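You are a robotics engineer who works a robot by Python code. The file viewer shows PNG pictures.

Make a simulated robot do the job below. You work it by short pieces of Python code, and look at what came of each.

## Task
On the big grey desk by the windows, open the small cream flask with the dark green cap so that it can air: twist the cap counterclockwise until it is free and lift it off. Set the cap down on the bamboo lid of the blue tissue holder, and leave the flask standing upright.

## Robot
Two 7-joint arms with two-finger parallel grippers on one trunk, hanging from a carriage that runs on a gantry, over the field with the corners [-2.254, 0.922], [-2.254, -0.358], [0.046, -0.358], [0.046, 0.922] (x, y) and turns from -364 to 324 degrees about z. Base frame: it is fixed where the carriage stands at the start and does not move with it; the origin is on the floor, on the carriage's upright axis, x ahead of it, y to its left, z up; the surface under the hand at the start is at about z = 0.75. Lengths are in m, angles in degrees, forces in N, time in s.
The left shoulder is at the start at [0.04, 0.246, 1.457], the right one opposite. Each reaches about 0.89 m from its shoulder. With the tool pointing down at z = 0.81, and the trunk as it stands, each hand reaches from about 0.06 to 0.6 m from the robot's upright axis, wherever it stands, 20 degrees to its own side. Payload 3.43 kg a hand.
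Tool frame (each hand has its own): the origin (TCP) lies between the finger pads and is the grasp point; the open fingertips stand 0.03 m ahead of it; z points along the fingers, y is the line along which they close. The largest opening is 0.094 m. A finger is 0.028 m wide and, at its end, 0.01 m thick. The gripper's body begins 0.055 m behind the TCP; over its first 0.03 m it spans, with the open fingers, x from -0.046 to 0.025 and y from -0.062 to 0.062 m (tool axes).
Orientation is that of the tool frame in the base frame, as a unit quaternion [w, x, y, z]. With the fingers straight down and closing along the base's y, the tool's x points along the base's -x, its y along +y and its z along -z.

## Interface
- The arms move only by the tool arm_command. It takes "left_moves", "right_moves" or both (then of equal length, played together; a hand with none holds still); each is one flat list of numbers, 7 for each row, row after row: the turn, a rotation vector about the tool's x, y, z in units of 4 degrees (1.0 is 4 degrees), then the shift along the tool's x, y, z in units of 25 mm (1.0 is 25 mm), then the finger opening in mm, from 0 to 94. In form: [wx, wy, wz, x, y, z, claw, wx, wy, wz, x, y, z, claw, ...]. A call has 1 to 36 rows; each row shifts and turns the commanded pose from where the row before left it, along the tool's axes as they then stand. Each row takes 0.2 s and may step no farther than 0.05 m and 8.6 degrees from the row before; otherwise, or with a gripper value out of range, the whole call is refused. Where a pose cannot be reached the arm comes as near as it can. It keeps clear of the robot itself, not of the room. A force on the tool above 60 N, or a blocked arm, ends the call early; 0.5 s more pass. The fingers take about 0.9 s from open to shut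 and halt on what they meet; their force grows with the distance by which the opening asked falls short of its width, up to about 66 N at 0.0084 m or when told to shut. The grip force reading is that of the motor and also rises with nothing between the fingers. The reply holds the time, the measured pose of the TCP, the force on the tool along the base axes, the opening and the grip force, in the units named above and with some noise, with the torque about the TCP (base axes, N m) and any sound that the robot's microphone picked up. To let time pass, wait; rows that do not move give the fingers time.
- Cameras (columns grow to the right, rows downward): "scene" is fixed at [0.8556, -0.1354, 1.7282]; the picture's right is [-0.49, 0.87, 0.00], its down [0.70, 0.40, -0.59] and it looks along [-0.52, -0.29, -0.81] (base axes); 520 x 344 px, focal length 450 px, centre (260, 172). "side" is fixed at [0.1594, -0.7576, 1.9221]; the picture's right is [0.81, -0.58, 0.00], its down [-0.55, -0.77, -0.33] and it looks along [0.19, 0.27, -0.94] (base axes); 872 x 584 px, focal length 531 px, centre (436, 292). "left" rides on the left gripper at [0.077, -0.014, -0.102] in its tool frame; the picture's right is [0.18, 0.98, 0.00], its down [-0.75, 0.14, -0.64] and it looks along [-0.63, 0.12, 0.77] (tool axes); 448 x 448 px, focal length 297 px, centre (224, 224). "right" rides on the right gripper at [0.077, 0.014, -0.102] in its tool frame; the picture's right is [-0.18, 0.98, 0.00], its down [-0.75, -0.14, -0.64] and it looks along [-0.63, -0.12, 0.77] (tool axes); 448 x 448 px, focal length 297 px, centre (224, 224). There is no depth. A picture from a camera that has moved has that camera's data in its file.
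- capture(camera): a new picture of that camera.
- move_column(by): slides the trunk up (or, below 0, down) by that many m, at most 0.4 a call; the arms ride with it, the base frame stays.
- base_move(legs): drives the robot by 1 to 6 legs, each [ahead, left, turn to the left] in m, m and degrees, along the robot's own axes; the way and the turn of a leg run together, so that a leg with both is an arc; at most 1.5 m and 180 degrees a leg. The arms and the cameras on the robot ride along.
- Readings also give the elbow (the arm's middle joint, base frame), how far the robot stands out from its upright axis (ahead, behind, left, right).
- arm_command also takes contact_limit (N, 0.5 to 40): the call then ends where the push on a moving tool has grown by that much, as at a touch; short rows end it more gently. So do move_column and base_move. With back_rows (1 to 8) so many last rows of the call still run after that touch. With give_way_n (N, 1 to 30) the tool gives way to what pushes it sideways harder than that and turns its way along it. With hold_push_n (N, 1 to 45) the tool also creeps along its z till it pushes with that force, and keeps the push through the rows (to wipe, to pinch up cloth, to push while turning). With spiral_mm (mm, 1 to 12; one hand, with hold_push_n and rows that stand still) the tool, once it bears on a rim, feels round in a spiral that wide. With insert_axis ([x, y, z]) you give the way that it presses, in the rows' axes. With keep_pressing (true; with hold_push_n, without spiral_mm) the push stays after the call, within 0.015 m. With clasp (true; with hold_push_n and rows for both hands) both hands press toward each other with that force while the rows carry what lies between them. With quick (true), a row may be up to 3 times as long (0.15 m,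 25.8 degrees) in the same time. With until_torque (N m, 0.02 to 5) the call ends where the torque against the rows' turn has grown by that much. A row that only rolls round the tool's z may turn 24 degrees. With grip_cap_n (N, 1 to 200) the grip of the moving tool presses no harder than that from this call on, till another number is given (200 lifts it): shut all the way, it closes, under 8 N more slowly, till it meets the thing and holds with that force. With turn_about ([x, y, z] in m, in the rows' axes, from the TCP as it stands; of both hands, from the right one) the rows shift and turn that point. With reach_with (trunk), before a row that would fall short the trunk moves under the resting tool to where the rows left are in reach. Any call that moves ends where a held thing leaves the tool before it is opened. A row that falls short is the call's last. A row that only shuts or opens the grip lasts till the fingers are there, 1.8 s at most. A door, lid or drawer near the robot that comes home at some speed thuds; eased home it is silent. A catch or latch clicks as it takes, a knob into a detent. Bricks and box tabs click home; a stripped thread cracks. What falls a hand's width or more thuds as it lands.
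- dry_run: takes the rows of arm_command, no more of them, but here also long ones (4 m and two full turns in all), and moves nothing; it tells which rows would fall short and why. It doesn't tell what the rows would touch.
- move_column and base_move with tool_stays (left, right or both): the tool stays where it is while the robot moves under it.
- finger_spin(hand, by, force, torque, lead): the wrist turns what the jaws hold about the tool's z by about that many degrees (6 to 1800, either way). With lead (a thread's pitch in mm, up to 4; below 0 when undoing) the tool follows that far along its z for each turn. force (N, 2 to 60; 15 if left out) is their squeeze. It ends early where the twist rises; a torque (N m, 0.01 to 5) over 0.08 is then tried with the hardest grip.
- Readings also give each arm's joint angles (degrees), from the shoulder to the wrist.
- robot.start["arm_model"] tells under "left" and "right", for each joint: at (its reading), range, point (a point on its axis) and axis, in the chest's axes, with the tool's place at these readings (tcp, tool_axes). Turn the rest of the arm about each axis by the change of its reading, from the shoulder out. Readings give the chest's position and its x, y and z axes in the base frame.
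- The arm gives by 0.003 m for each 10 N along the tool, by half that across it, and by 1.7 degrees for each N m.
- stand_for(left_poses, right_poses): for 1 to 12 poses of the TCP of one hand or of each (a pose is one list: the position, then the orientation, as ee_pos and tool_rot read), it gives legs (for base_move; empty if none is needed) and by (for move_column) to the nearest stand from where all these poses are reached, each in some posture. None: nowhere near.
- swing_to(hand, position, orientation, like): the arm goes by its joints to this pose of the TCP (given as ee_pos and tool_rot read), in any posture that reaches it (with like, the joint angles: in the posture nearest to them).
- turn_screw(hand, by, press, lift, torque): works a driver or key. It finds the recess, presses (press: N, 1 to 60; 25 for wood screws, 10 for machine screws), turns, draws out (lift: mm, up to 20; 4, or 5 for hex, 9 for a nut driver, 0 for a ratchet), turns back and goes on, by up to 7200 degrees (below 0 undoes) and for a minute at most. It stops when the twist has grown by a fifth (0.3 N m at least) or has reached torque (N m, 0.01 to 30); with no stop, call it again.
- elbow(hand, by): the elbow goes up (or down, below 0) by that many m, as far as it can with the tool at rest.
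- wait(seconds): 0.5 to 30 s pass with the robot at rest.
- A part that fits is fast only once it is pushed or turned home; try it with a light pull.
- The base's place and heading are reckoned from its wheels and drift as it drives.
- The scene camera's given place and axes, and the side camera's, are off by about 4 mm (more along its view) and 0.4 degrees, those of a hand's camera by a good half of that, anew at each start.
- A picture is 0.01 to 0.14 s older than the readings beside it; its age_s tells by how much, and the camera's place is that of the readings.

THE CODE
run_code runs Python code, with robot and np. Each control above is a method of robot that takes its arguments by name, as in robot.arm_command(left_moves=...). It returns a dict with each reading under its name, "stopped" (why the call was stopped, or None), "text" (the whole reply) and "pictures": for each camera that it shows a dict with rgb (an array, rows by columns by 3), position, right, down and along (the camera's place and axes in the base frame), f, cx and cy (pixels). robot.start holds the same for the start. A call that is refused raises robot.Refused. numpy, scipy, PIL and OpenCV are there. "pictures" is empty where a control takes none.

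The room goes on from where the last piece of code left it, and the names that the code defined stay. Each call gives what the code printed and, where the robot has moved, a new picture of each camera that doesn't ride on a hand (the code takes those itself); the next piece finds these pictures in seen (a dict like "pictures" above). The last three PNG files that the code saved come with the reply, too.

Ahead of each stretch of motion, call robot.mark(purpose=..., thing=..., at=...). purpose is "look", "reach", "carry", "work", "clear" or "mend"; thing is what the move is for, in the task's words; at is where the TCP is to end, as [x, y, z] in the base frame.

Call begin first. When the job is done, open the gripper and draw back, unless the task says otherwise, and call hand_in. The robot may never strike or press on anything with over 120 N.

Request:
begin()

```text
The code runs in /workdir/runs/start0.
t: 0.0
left_ee_pos: [0.4634, -0.0095, 1.0743]
left_tool_rot: [-0.001, -0.001, 1.0, 0.001]
left_force: [-0.2, 0.0, -0.1]
left_ft_torque: [0.03, -0.01, 0.0]
left_width: 0.0941
left_grip_force: 0.1
left_joint angles: [18.7, -9.5, -31.3, 92.3, 4.9, -113.1, 28.1]
left_elbow: [0.1731, 0.1753, 1.1556]
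right_ee_pos: [0.2192, -0.325, 1.0526]
right_tool_rot: [0.0, 0.0, 1.0, -0.001]
right_force: [-0.3, 0.3, 0.1]
right_ft_torque: [-0.04, -0.03, 0.03]
right_width: 0.0943
right_grip_force: 0.1
right_joint angles: [6.7, 75.5, -36.1, 139.7, -82.2, -31.5, 143.0]
right_elbow: [0.0748, -0.5681, 1.3587]
trunk travel left (down, up): [-0.61, 0.171]
robot x, y, heading: [0.0024, -0.0036, -0.0]
stands out: [0.515, 0.094, 0.312, 0.646]
chest position: [0.0001, 0.0, 1.4581]
chest axes: [[1.0, 0.0, 0.0], [0.0, 1.0, 0.0], [0.0, 0.0, 1.0]]
at 0 s; pictures: scene, side
```

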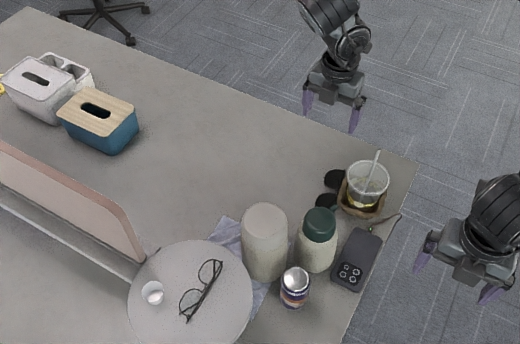

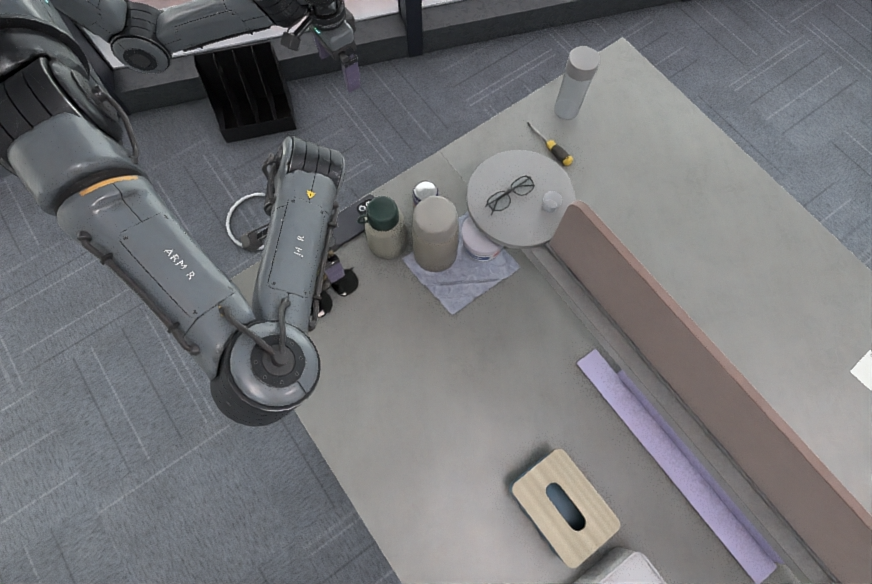

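```python
import numpy as np, cv2
from PIL import Image
S=robot.start
print(S.keys())
for k,v in S.items():
    if k not in('pictures','text'): print(k,v)
P=S['pictures']
for k,p in P.items():
    print(k,{a:b for a,b in p.items() if a!='rgb'})
def crop(p,x0,y0,x1,y1,s,name):
    im=Image.fromarray(p['rgb']).crop((x0,y0,x1,y1)).resize(((x1-x0)*s,(y1-y0)*s),Image.BICUBIC); im.save(name)
crop(P['scene'],220,130,420,330,5,'a.png')
crop(P['side'],300,150,540,330,4,'b.png')
```

```text
dict_keys(['stopped', 'text', 't', 'left_ee_pos', 'left_tool_rot', 'left_force', 'left_ft_torque', 'left_width', 'left_grip_force', 'left_joint angles', 'left_elbow', 'right_ee_pos', 'right_tool_rot', 'right_force', 'right_ft_torque', 'right_width', 'right_grip_force', 'right_joint angles', 'right_elbow', 'trunk travel left (down, up)', 'robot x, y, heading', 'stands out', 'chest position', 'chest axes', 'pictures', 'arm_model'])
stopped None
t 0.0
left_ee_pos [0.4634, -0.0095, 1.0743]
left_tool_rot [-0.001, -0.001, 1.0, 0.001]
left_force [-0.2, 0.0, -0.1]
left_ft_torque [0.03, -0.01, 0.0]
left_width 0.0941
left_grip_force 0.1
left_joint angles [18.7, -9.5, -31.3, 92.3, 4.9, -113.1, 28.1]
left_elbow [0.1731, 0.1753, 1.1556]
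right_ee_pos [0.2192, -0.325, 1.0526]
right_tool_rot [0.0, 0.0, 1.0, -0.001]
right_force [-0.3, 0.3, 0.1]
right_ft_torque [-0.04, -0.03, 0.03]
right_width 0.0943
right_grip_force 0.1
right_joint angles [6.7, 75.5, -36.1, 139.7, -82.2, -31.5, 143.0]
right_elbow [0.0748, -0.5681, 1.3587]
trunk travel left (down, up) [-0.61, 0.171]
robot x, y, heading [0.0024, -0.0036, -0.0]
stands out [0.515, 0.094, 0.312, 0.646]
chest position [0.0001, 0.0, 1.4581]
chest axes [[1.0, 0.0, 0.0], [0.0, 1.0, 0.0], [0.0, 0.0, 1.0]]
arm_model {'left': {'at': [18.67, -9.48, -31.34, 92.26, 4.86, -113.1, 28.08], 'range': [[-66.0, 170.0], [-23.0, 147.0], [-147.0, 147.0], [2.0, 144.0], [-84.0, 84.0], [-115.0, 115.0], [-172.0, 172.0]], 'point': [[0.04, 0.1732, 0.0], [0.04, 0.2462, 0.0], [0.0721, 0.2294, -0.095], [0.1714, 0.1744, -0.3055], [0.3998, 0.0253, -0.2236], [0.4632, -0.0085, -0.1929], [0.4632, -0.0085, -0.2479]], 'axis': [[0.0, -1.0, 0.0], [0.9474, 0.0, 0.3201], [-0.3157, 0.1647, 0.9345], [-0.5377, -0.8425, -0.0332], [-0.3462, 0.1847, 0.9198], [-0.4707, -0.8823, 0.0], [0.0, 0.0, 1.0]], 'slides': [False, False, False, False, False, False, False], 'tcp': [0.4633, -0.0085, -0.3829], 'tool_axes': [[-1.0, 0.0, 0.0], [0.0, 1.0, 0.0], [0.0, 0.0, -1.0]]}, 'right': {'at': [6.69, 75.49, -36.1, 139.66, -82.25, -31.45, 142.97], 'range': [[-66.0, 170.0], [-23.0, 147.0], [-147.0, 147.0], [2.0, 144.0], [-84.0, 84.0], [-115.0, 115.0], [-172.0, 172.0]], 'point': [[0.04, -0.1732, 0.0], [0.04, -0.2462, 0.0], [0.043, -0.3446, -0.0253], [0.0771, -0.5696, -0.0991], [0.2513, -0.3497, -0.1482], [0.2187, -0.3253, -0.2149], [0.2187, -0.3253, -0.2699]], 'axis': [[0.0, -1.0, 0.0], [-0.9932, 0.0, -0.1165], [0.0292, -0.9681, -0.2489], [0.494, -0.2025, 0.8456], [0.6812, -0.5141, -0.5211], [0.602, 0.7985, -0.0009], [0.0001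, -0.0012, -1.0]], 'slides': [False, False, False, False, False, False, False], 'tcp': [0.2187, -0.3255, -0.4049], 'tool_axes': [[-1.0, -0.0003, -0.0001], [-0.0003, 1.0, -0.0012], [0.0001, -0.0012, -1.0]]}}
scene {'position': array([ 0.8556, -0.1354,  1.7282]), 'right': array([-0.4921,  0.8705,  0.    ]), 'down': array([ 0.701 ,  0.3963, -0.593 ]), 'along': array([-0.5162, -0.2918, -0.8052]), 'f': 449.7, 'cx': 260.0, 'cy': 172.0, 'age_s': 0.089}
right {'position': array([ 0.1417, -0.3117,  1.1535]), 'right': array([ 0.1823,  0.9833, -0.0016]), 'down': array([ 0.753 , -0.1386,  0.6433]), 'along': array([ 0.6323, -0.1184, -0.7656]), 'f': 297.0, 'cx': 224.0, 'cy': 224.0, 'age_s': 0.043}
left {'position': array([ 0.3857, -0.0246,  1.176 ]), 'right': array([-1.841e-01,  9.829e-01, -2.000e-04]), 'down': array([0.7532, 0.1413, 0.6424]), 'along': array([ 0.6315,  0.1181, -0.7664]), 'f': 297.0, 'cx': 224.0, 'cy': 224.0, 'age_s': 0.048}
side {'position': array([ 0.1594, -0.7576,  1.9221]), 'right': array([ 0.8125, -0.5829,  0.    ]), 'down': array([-0.5506, -0.7674, -0.3285]), 'along': array([ 0.1915,  0.2669, -0.9445]), 'f': 530.8, 'cx': 436.0, 'cy': 292.0, 'age_s': 0.083}
at 0 s; pictures: a.png, b.png
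```

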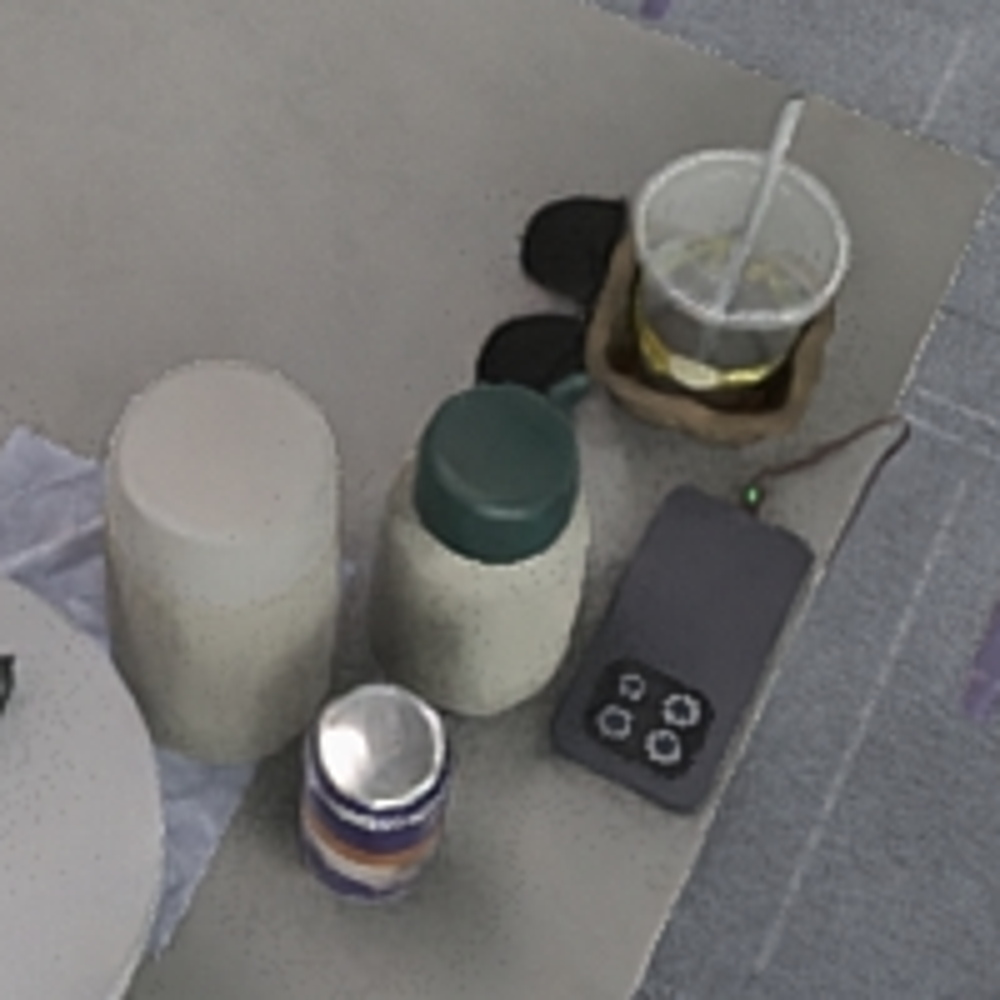

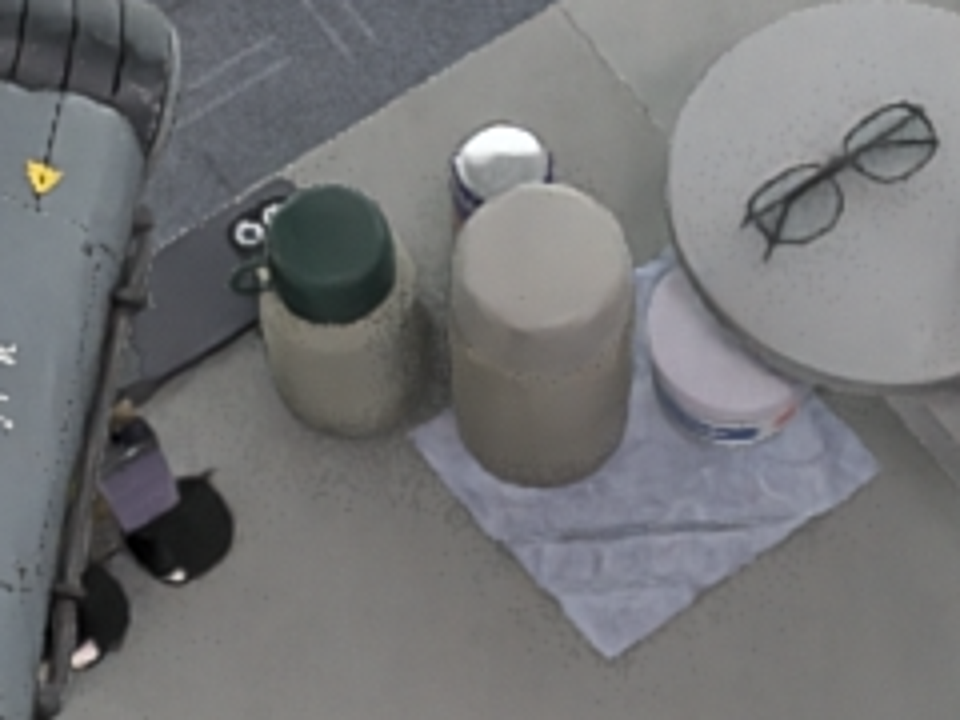

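```python
Image.fromarray(P['left']['rgb']).resize((896,896),Image.BICUBIC).save('a.png')
Image.fromarray(P['right']['rgb']).resize((896,896),Image.BICUBIC).save('b.png')
def ray(p,u,v):
    d=p['along']+p['right']*(u-p['cx'])/p['f']+p['down']*(v-p['cy'])/p['f']
    return np.array(p['position']),d/np.linalg.norm(d)
def tri(*obs):
    A=np.zeros((3,3));b=np.zeros(3);R=[]
    for p,u,v in obs:
        o,d=ray(p,u,v);M=np.eye(3)-np.outer(d,d);A+=M;b+=M@o;R.append((o,M))
    x=np.linalg.solve(A,b)
    return x.round(4),[round(float(np.linalg.norm(M@(x-o))),4) for o,M in R]
def onz(p,u,v,z):
    o,d=ray(p,u,v);return (o+d*(z-o[2])/d[2]).round(4)
def proj(p,X):
    d=np.asarray(X)-p['position'];z=d@p['along']
    return np.stack([p['cx']+p['f']*(d@p['right'])/z,p['cy']+p['f']*(d@p['down'])/z],-1)
sc,sd=P['scene'],P['side']
print('cap',tri((sc,220+500/5,130+448/5),(sd,300+328/4,150+236/4)))
print('tall',tri((sc,220+222/5,130+452/5),(sd,300+542/4,150+256/4)))
print('can',tri((sc,220+382/5,130+745/5),(sd,300+502/4,150+163/4)))
print('tissue',tri((sc,96,110),(sd,566,506)))
```

```text
cap (array([ 0.3799, -0.2583,  0.9183]), [0.0026, 0.0026])
tall (array([ 0.4553, -0.3483,  0.9517]), [0.003, 0.003])
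can (array([ 0.4978, -0.2496,  0.863 ]), [0.0027, 0.0027])
tissue (array([ 0.3279, -0.9428,  0.8478]), [0.0006, 0.0006])
at 0 s; pictures: a.png, b.png
```

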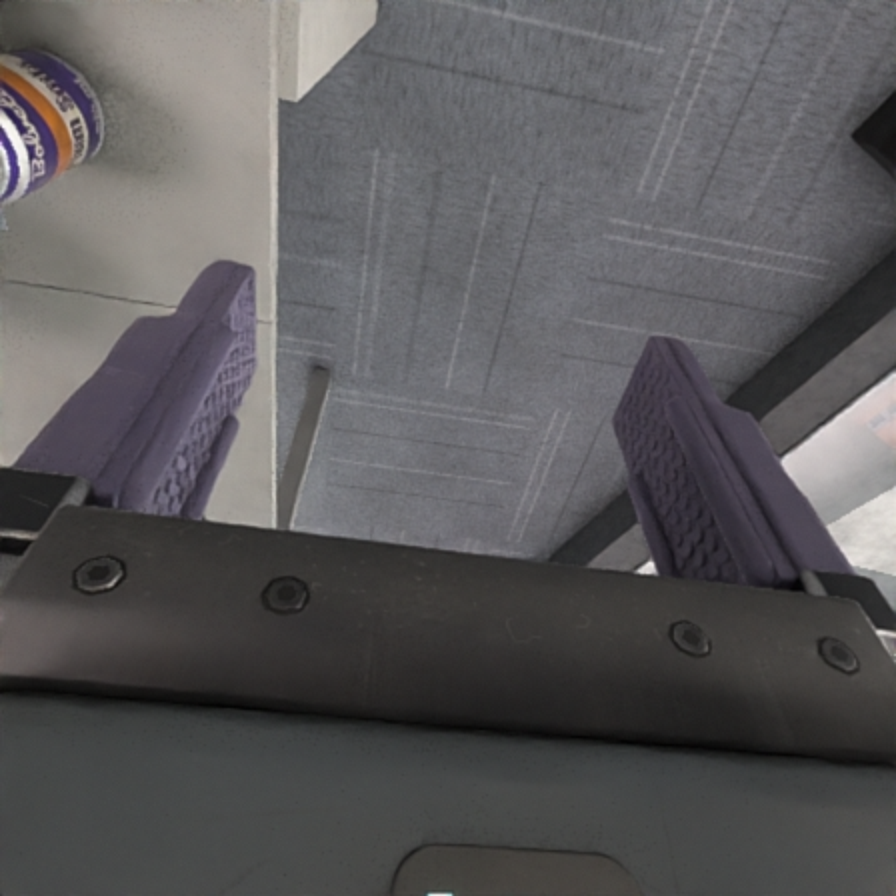

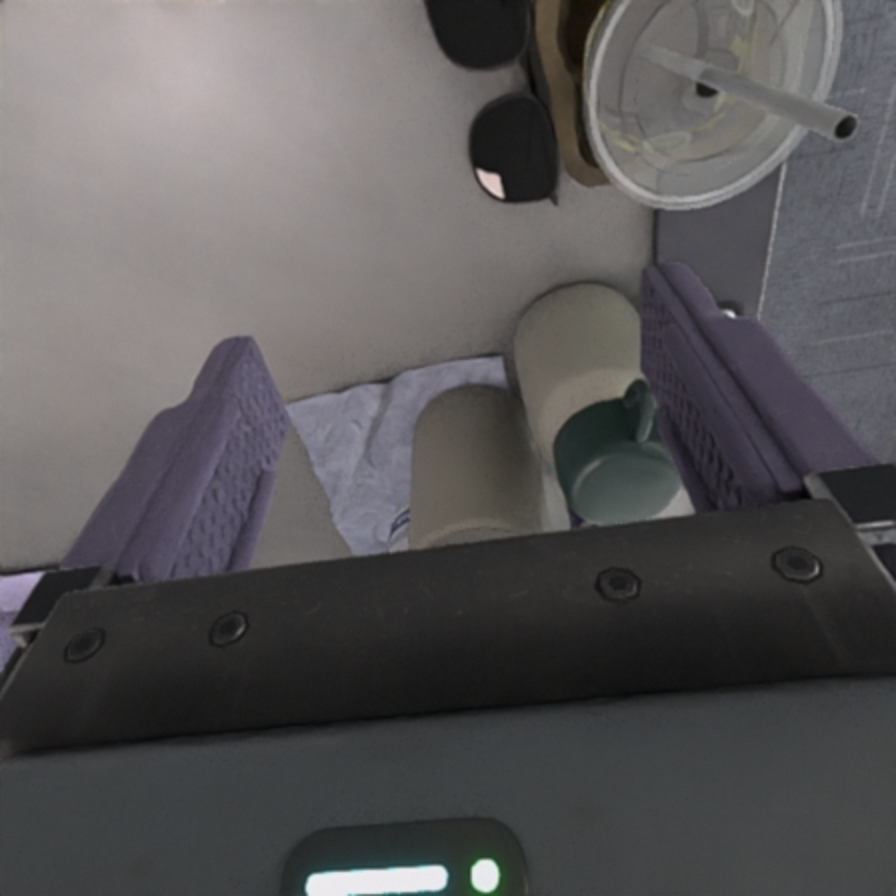

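```python
def cap(c,n=6):
    ims=[];
    for i in range(n):
        r=robot.capture(camera=c);p=r['pictures'][c];ims.append(p['rgb'].astype(float))
    p=dict(p);p['rgb']=np.mean(ims,0).round().astype(np.uint8);return p
sc=cap('scene');sd=cap('side');rc=cap('right')
def view(p,x0,y0,x1,y1,s,name,curves=[],g=1.0,grid=10):
    im=cv2.resize(p['rgb'][y0:y1,x0:x1],None,fx=s,fy=s,interpolation=cv2.INTER_CUBIC)
    im=(255*(im/255.)**g).astype(np.uint8).copy()
    if grid:
        for x in range((x0//grid+1)*grid,x1,grid):
            cv2.line(im,(int((x-x0)*s),0),(int((x-x0)*s),8),(255,255,0),1);cv2.putText(im,str(x),(int((x-x0)*s)-12,20),0,0.4,(255,255,0))
        for y in range((y0//grid+1)*grid,y1,grid):
            cv2.line(im,(0,int((y-y0)*s)),(8,int((y-y0)*s)),(255,255,0),1);cv2.putText(im,str(y),(10,int((y-y0)*s)+4),0,0.4,(255,255,0))
    for C in curves:
        uv=(proj(p,C)-[x0,y0])*s
        cv2.polylines(im,[uv.round().astype(np.int32)],False,(255,0,0),1)
    Image.fromarray(im).save(name)
def circ(x,y,z,r):
    t=np.linspace(0,2*np.pi,60);return np.stack([x+r*np.cos(t),y+r*np.sin(t),z+0*t],1)
view(sc,280,185,360,285,10,'a.png',g=0.7)
view(sd,345,185,425,270,11,'b.png',g=0.7)
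view(rc,235,125,365,280,6,'c.png',g=0.7)
```

```text
at 0 s; pictures: a.png, b.png, c.png
```

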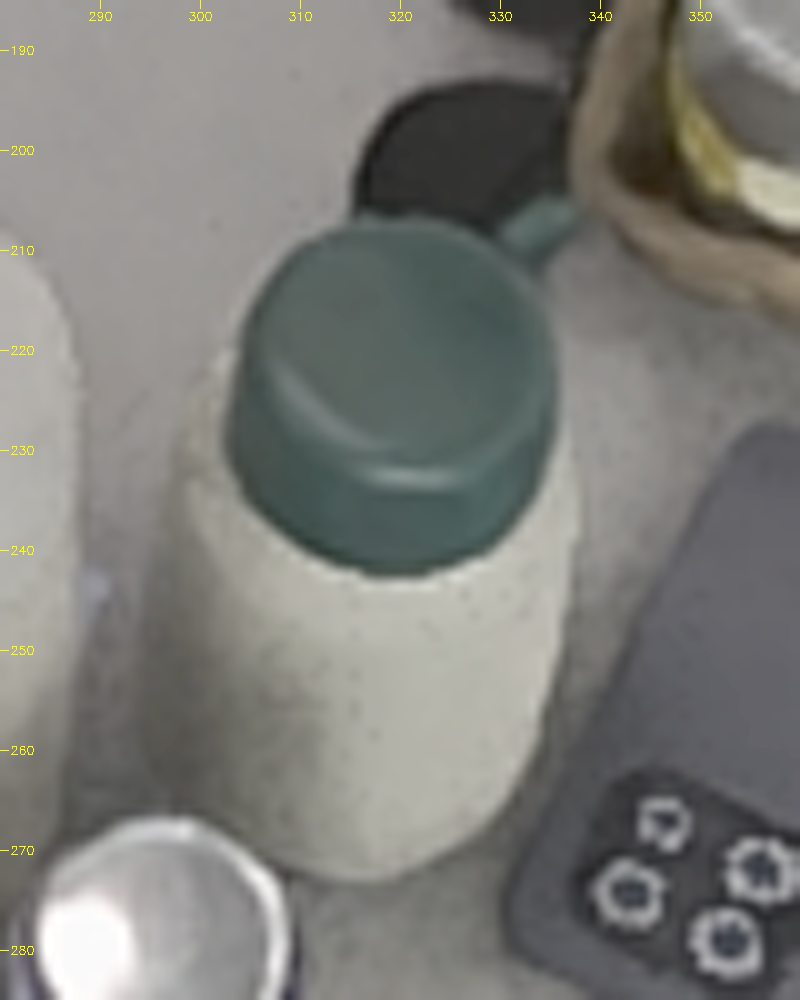

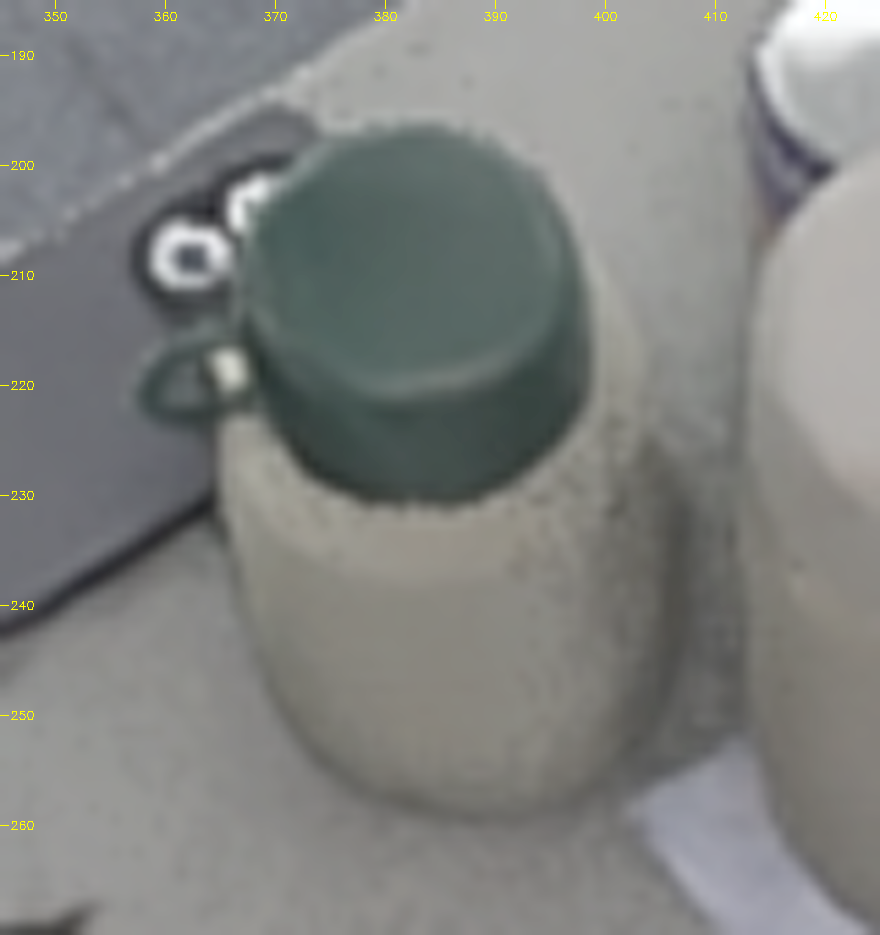

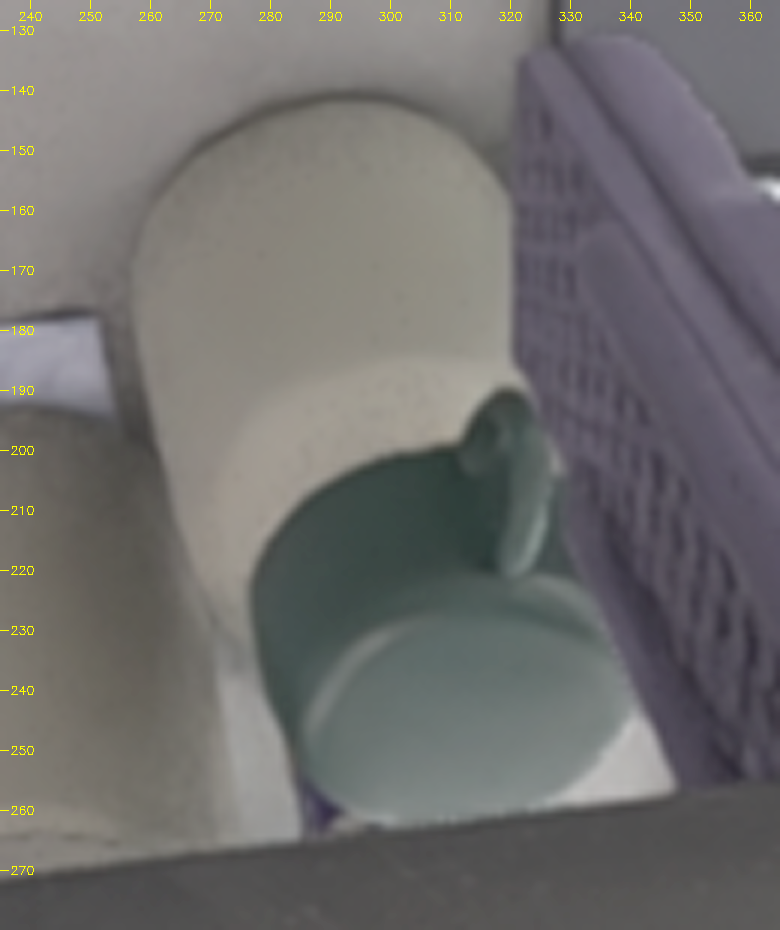

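```python
print('cap',tri((sc,320,219.5),(sd,382,208),(rc,313,244)))
print('cap sc,rc',tri((sc,320,219.5),(rc,313,244)),'sd,rc',tri((sd,382,208),(rc,313,244)))
print('loop tip',tri((sc,337,206),(sd,358,221),(rc,323,199)))
print('straw tip',tri((sc,220+797/5,130+100/5),(rc,423,63)))
print('cup rim centre',tri((sc,220+742/5,130+237/5),(rc,356,35)))
print('sunglass',tri((sc,220+535/5,130+360/5),(sd,300+182/4,150+530/4),(rc,257,74)))
x,y=0.379,-0.258
C=[circ(x,y,0.916,0.029),circ(x,y,0.882,0.034),circ(x,y,0.855,0.042),circ(x,y,0.755,0.042)]
view(sc,280,185,360,285,10,'a.png',C,g=0.7)
view(sd,345,185,425,270,11,'b.png',C,g=0.7)
view(rc,235,125,365,280,6,'c.png',C,g=0.7)
```

```text
cap (array([ 0.3806, -0.2577,  0.9199]), [0.003, 0.0028, 0.0004])
cap sc,rc (array([ 0.3816, -0.2588,  0.9187]), [0.0014, 0.0014]) sd,rc (array([ 0.3785, -0.2573,  0.9223]), [0.0011, 0.0011])
loop tip (array([ 0.3265, -0.2452,  0.9089]), [0.0016, 0.003, 0.0026])
straw tip (array([ 0.1964, -0.2134,  0.9765]), [0.0006, 0.0006])
cup rim centre (array([ 0.1974, -0.216 ,  0.8751]), [0.0006, 0.0006])
sunglass (array([ 0.2376, -0.2899,  0.7667]), [0.0003, 0.0008, 0.0007])
at 0 s; pictures: a.png, b.png, c.png
```

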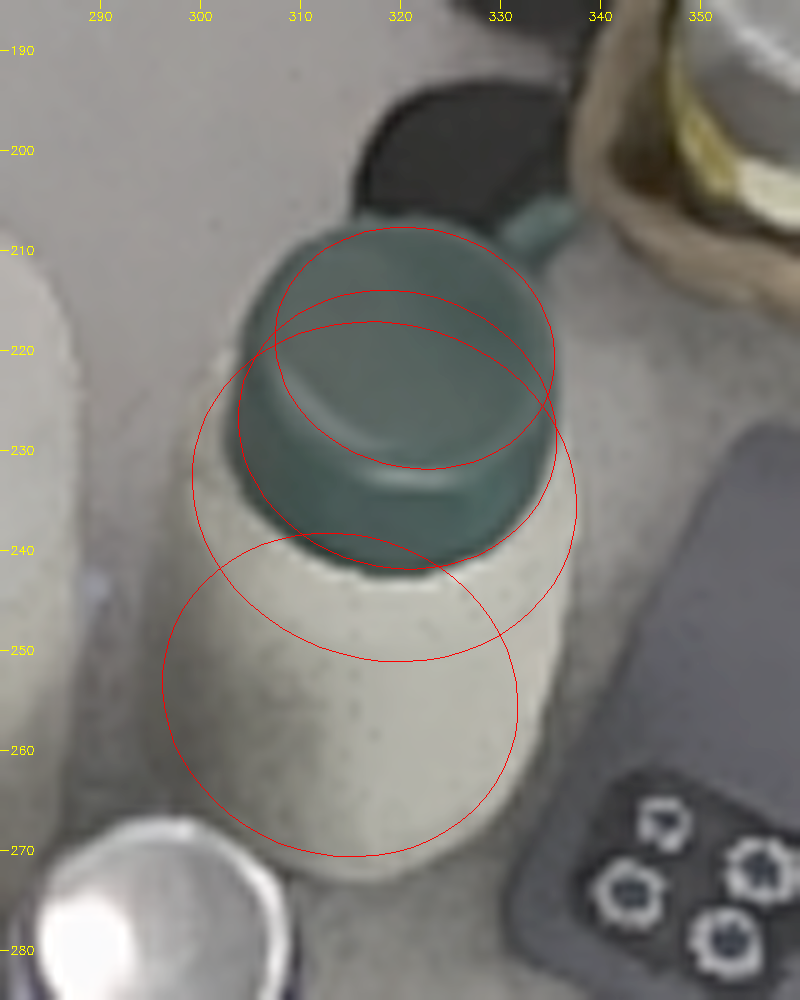

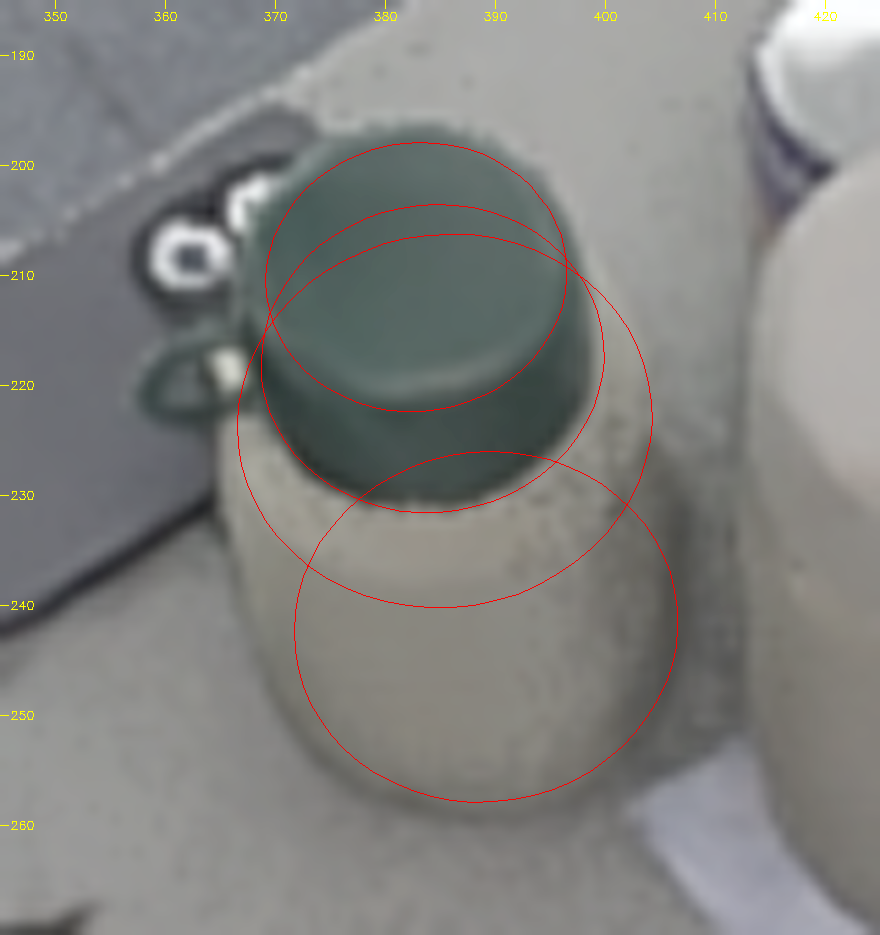

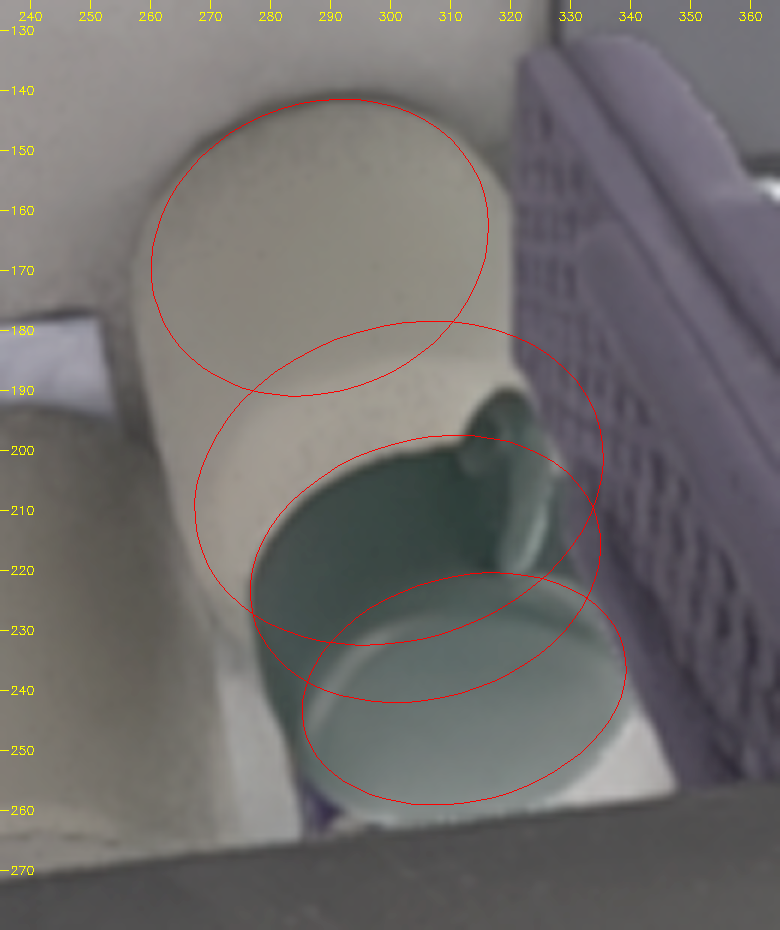

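```python
def rd(p,pts,x,y):
    out=[]
    for u,v in pts:
        o,d=ray(p,u,v);h=d[:2];t=((np.array([x,y])-o[:2])@h)/(h@h);q=o+t*d
        s=np.cross(h/np.linalg.norm(h),q[:2]-[x,y])
        out.append((round(float(s),4),round(float(q[2]),3)))
    return out
x,y=0.380,-0.258
print(rd(sc,[(337.7,233),(337,243),(335,253),(333,262)],x,y),rd(sc,[(298.5,228),(297,237),(295,246),(294.3,255)],x,y))
print(rd(sd,[(364.7,227),(365.5,236),(367.5,244)],x,y),rd(sd,[(403,216),(405,228),(406.5,240)],x,y))
print(rd(rc,[(257,172),(259.5,190),(262,202),(265,214),(269,226)],x,y),rd(rc,[(320,160),(317,155)],x,y))
print('cap',rd(sc,[(302.5,227),(304,218),(335.7,222),(335,230)],x,y),rd(sd,[(366.5,211),(398.8,217),(398,210)],x,y),rd(rc,[(276.5,224),(280,240),(283,248)],x,y))
# table height through desk corner
print('corner',tri((sc,220+997/5,130+170/5),(sd,232,279)))
print('desk edge',onz(sc,220+997/5,130+170/5,0.75),onz(sc,347,330,0.75),onz(sd,441,150,.75),onz(sd,400,580,.75))
view(sc,40,70,160,170,8,'a.png',g=0.8)
view(sd,495,435,645,584,6,'b.png',g=0.8)
C=[circ(x,y,0.919,0.029),circ(x,y,0.882,0.034),circ(x,y,0.858,0.044),circ(x,y,0.757,0.044)]
view(rc,235,125,365,280,6,'c.png',C,g=0.7)
```

```text
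[(-0.0397, 0.884), (-0.0442, 0.842), (-0.0462, 0.795), (-0.0477, 0.749)] [(0.0442, 0.868), (0.0448, 0.827), (0.0465, 0.783), (0.0452, 0.736)]
[(0.0475, 0.862), (0.0514, 0.819), (0.0522, 0.775)] [(-0.04, 0.877), (-0.0411, 0.818), (-0.0411, 0.752)]
[(-0.0468, 0.749), (-0.0474, 0.799), (-0.0467, 0.828), (-0.0454, 0.855), (-0.043, 0.878)] [(0.0455, 0.777), (0.045, 0.761)]
cap [(0.036, 0.874), (0.0358, 0.912), (-0.0297, 0.924), (-0.0326, 0.892)] [(0.0348, 0.928), (-0.0306, 0.874), (-0.031, 0.906)] [(-0.0337, 0.876), (-0.0335, 0.904), (-0.0321, 0.917)]
corner (array([ 0.0245, -0.1293,  0.7813]), [0.0075, 0.0075])
desk edge [-0.0099 -0.1235  0.75  ] [ 0.5032 -0.1201  0.75  ] [ 0.6334 -0.119   0.75  ] [-0.0101 -0.8724  0.75  ]
at 0 s; pictures: a.png, b.png, c.png
```

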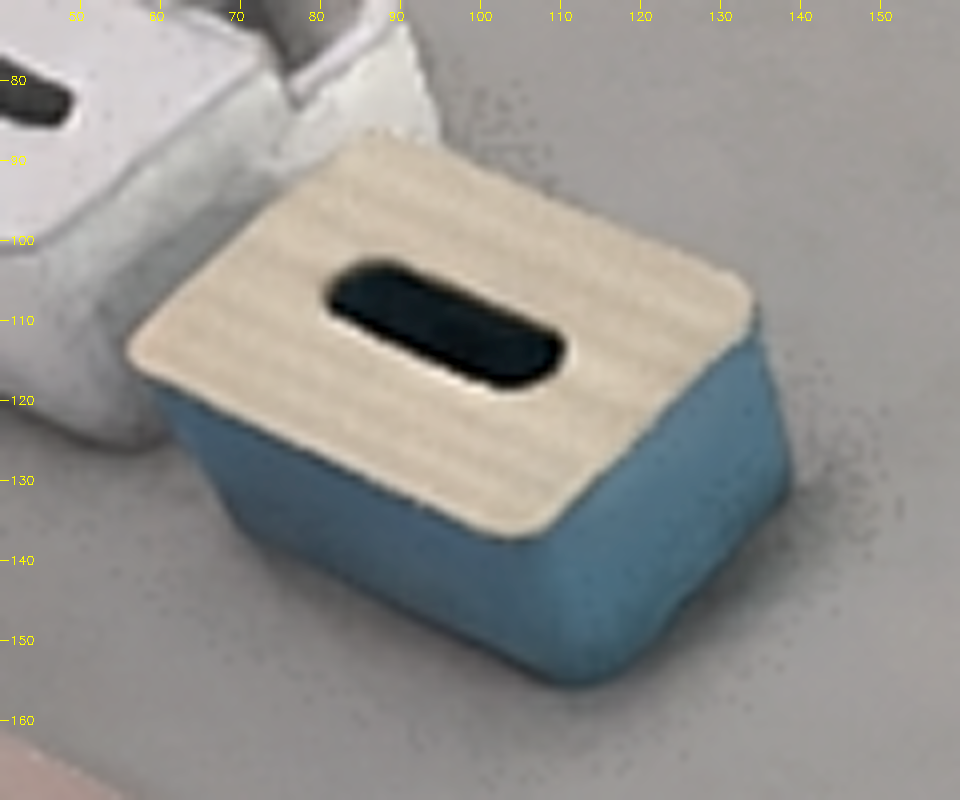

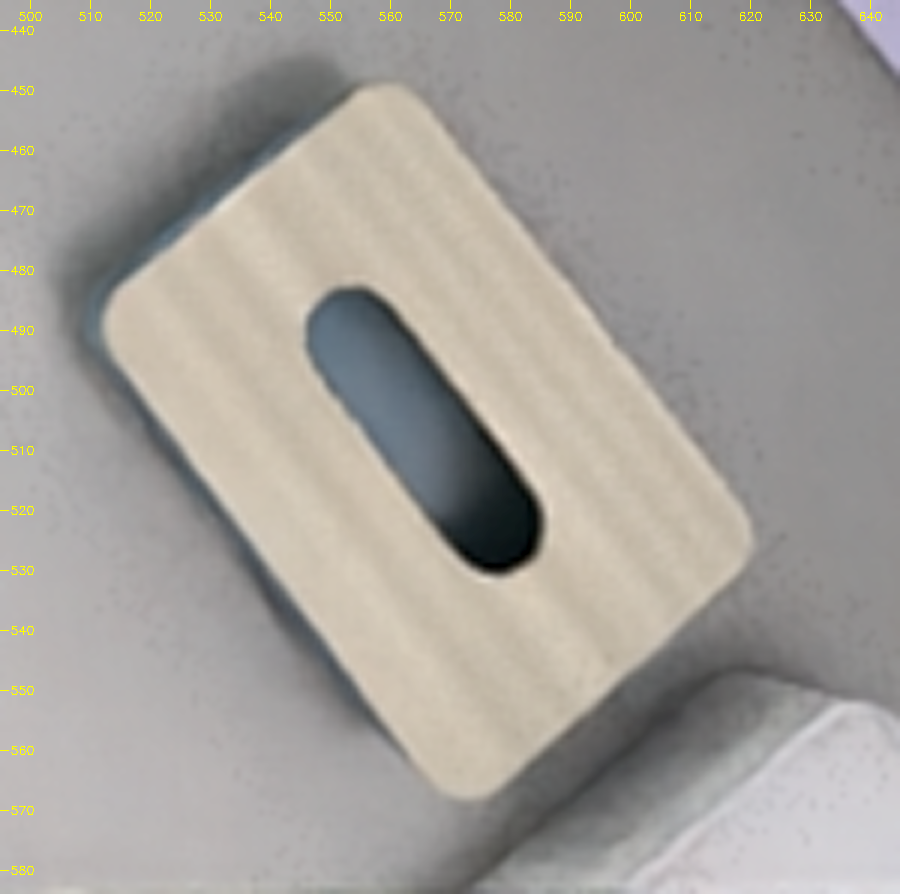

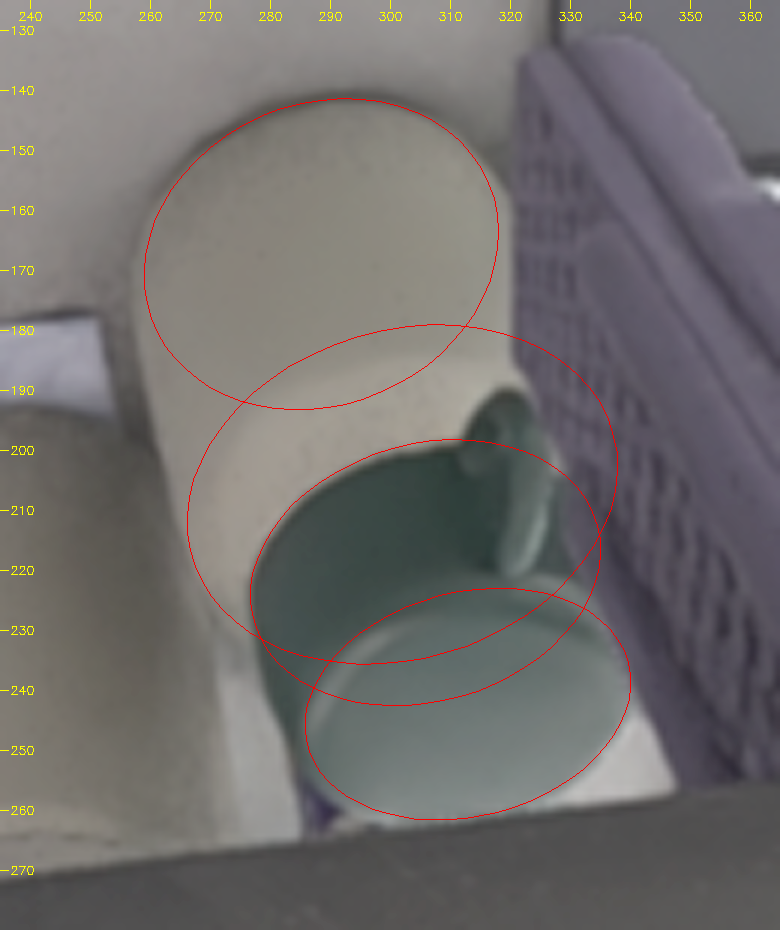

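```python
from scipy.spatial.transform import Rotation as Rot, Slerp
from scipy.optimize import least_squares
AM=S['arm_model']
def q2R(q): return Rot.from_quat([q[1],q[2],q[3],q[0]]).as_matrix()
def R2q(R):
    q=Rot.from_matrix(R).as_quat();return [float(q[3]),float(q[0]),float(q[1]),float(q[2])]
def fk(h,q,chest=(0,0,1.458),yaw=0):
    m=AM[h];R=np.eye(3);t=np.zeros(3);pts=[]
    for i in range(7):
        p=np.array(m['point'][i]);a=np.array(m['axis'][i]);a=a/np.linalg.norm(a)
        pts.append(R@p+t)
        Ri=Rot.from_rotvec(a*np.radians(q[i]-m['at'][i])).as_matrix()
        t=t+R@(p-Ri@p);R=R@Ri
    pts.append(R@np.array(m['tcp'])+t)
    Rt=R@np.array(m['tool_axes']).T
    Y=Rot.from_euler('z',yaw,degrees=True).as_matrix()
    return np.array(pts)@Y.T+chest,Y@Rt
def ik(h,pos,R,q0,chest=(0,0,1.458),yaw=0,w=2e-4):
    rg=np.array(AM[h]['range']);q0=np.clip(q0,rg[:,0]+1,rg[:,1]-1)
    def f(q):
        p,Rt=fk(h,q,chest,yaw);return np.r_[(p[-1]-pos)*10,Rot.from_matrix(R.T@Rt).as_rotvec(),w*(q-q0)]
    r=least_squares(f,q0,bounds=(rg[:,0],rg[:,1]));return r.x,np.linalg.norm(r.fun[:6])
def Rside(hd,pitch=0):
    hd,pt=np.radians(hd),np.radians(pitch)
    z=np.array([np.cos(hd)*np.cos(pt),np.sin(hd)*np.cos(pt),-np.sin(pt)]);y=np.array([np.sin(hd),-np.cos(hd),0]);return np.stack([np.cross(y,z),y,z],1)
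def Rdown(yaw): return Rot.from_euler('z',yaw,degrees=True).as_matrix()@np.diag([-1.,1,-1])
F=np.array([0.380,-0.258])
qL0=np.array(S['left_joint angles']);qR0=np.array(S['right_joint angles'])
np.set_printoptions(precision=3,suppress=True,linewidth=160)
lp=[*F,0.85,*R2q(Rside(-65))];rp=[*F,0.915,*R2q(Rdown(-13))];tp=[0.328,-0.90,0.885,*R2q(Rdown(-13))]
print(robot.stand_for(left_poses=[lp],right_poses=[rp])['text'])
print(robot.stand_for(left_poses=[lp],right_poses=[rp,tp])['text'])
for ch,yw in [((0,0,1.458),0),((0,0,1.3),0),((0,0,1.2),0),((0,-0.15,1.3),0),((0,-0.3,1.35),0),((0,-0.3,1.25),0),((0.,-0.2,1.3),-20),((0.,-0.1,1.3),-25)]:
    print(ch,yw)
    for h,pos,R,q0 in [('left',[*F,.85],Rside(-65),qL0),('right',[*F,.915],Rdown(-13),qR0),('right',[.328,-.9,.885],Rdown(0),qR0)]:
        q,e=ik(h,np.array(pos),R,q0,ch,yw);print('  ',h,q.round(0),round(e,3),'elbow',fk(h,q,ch,yw)[0][3])
view(sd,0,0,400,260,3,'a.png',g=0.7,grid=50)
view(sc,400,160,520,320,6,'b.png',g=0.6)
view(sc,280,0,400,150,6,'c.png',g=0.6)
```

```text
legs: [[0.0, 0.0, -15.0]]
by: -0.2
legs: [[0.0, -0.225, 0.0]]
by: -0.5
(0, 0, 1.458) 0
   left [ 21. -23. -50.  11. -12.  38. 172.] 0.218 elbow [0.166 0.092 1.182]
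   right [ 25.  42. -49.  93. -79. -43. 132.] 0.0 elbow [ 0.172 -0.454  1.223]
   right [ 27.  46.  54.  10.  -0. -36. -66.] 0.643 elbow [ 0.156 -0.509  1.275]
(0, 0, 1.3) 0
   left [ -4. -23. -15.  62. -45.   1. 146.] 0.0 elbow [0.05  0.106 0.99 ]
   right [ 67.  55. -84. 117. -84. -18. 164.] 0.001 elbow [ 0.245 -0.505  1.217]
   right [ 42.  57.  42.  10.  -0. -65. -66.] 0.23 elbow [ 0.17  -0.541  1.191]
(0, 0, 1.2) 0
   left [-11. -23. -23.  85. -41. -12. 157.] 0.0 elbow [0.011 0.103 0.893]
   right [ 95.  56. -99. 126. -84.  -1. 172.] 0.004 elbow [ 0.253 -0.512  1.213]
   right [ 55.  62.  31.  10.  -1. -79. -65.] 0.106 elbow [ 0.174 -0.553  1.139]
(0, -0.15, 1.3) 0
   left [-10. -23.  11.  77. -72. -13. 148.] 0.0 elbow [ 0.017 -0.031  0.985]
   right [ 68.  34. -85. 111. -84. -17. 172.] 0.144 elbow [ 0.318 -0.559  1.19 ]
   right [ 36.  75. -46.  45. -75.  -2.  54.] 0.001 elbow [ 0.121 -0.718  1.225]
(0, -0.3, 1.35) 0
   left [   3.  -23.    4.   90.   84. -115.   14.] 0.833 elbow [ 0.089 -0.184  1.039]
   right [ 61.   8. -84.  87. -84. -26. 172.] 0.151 elbow [ 0.337 -0.563  1.185]
   right [  9.  81. -36.  85. -63.  -7.  87.] 0.0 elbow [ 0.077 -0.878  1.284]
(0, -0.3, 1.25) 0
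   left [  -5.  -23.   -7.  114.   84. -115.   32.] 0.693 elbow [ 0.045 -0.189  0.938]
   right [ 77.  10. -88.  94. -84.  -4. 172.] 0.328 elbow [ 0.371 -0.573  1.176]
   right [ 11.  94. -34.  96. -68.   2.  95.] 0.0 elbow [ 0.064 -0.885  1.261]
(0.0, -0.2, 1.3) -20
   left [  -4.  -23.    2.  108.   84. -115.   30.] 0.864 elbow [ 0.088 -0.109  0.986]
   right [ 76.  -1. -96.  88. -84. -13. 172.] 0.002 elbow [ 0.275 -0.52   1.217]
   right [ 65.  46. -61.  34. -80. -18.  52.] 0.002 elbow [ 0.102 -0.736  1.204]
(0.0, -0.1, 1.3) -25
   left [   3.  -23.   -3.   99.   84. -115.   36.] 1.009 elbow [ 0.128 -0.035  0.991]
   right [ 76.   8. -94.  91. -84. -14. 160.] 0.001 elbow [ 0.225 -0.493  1.217]
   right [ 63.  27.  13.  10.  -1. -72. -54.] 0.092 elbow [ 0.118 -0.604  1.191]
at 0 s; pictures: scene, side, a.png, b.png, c.png
```

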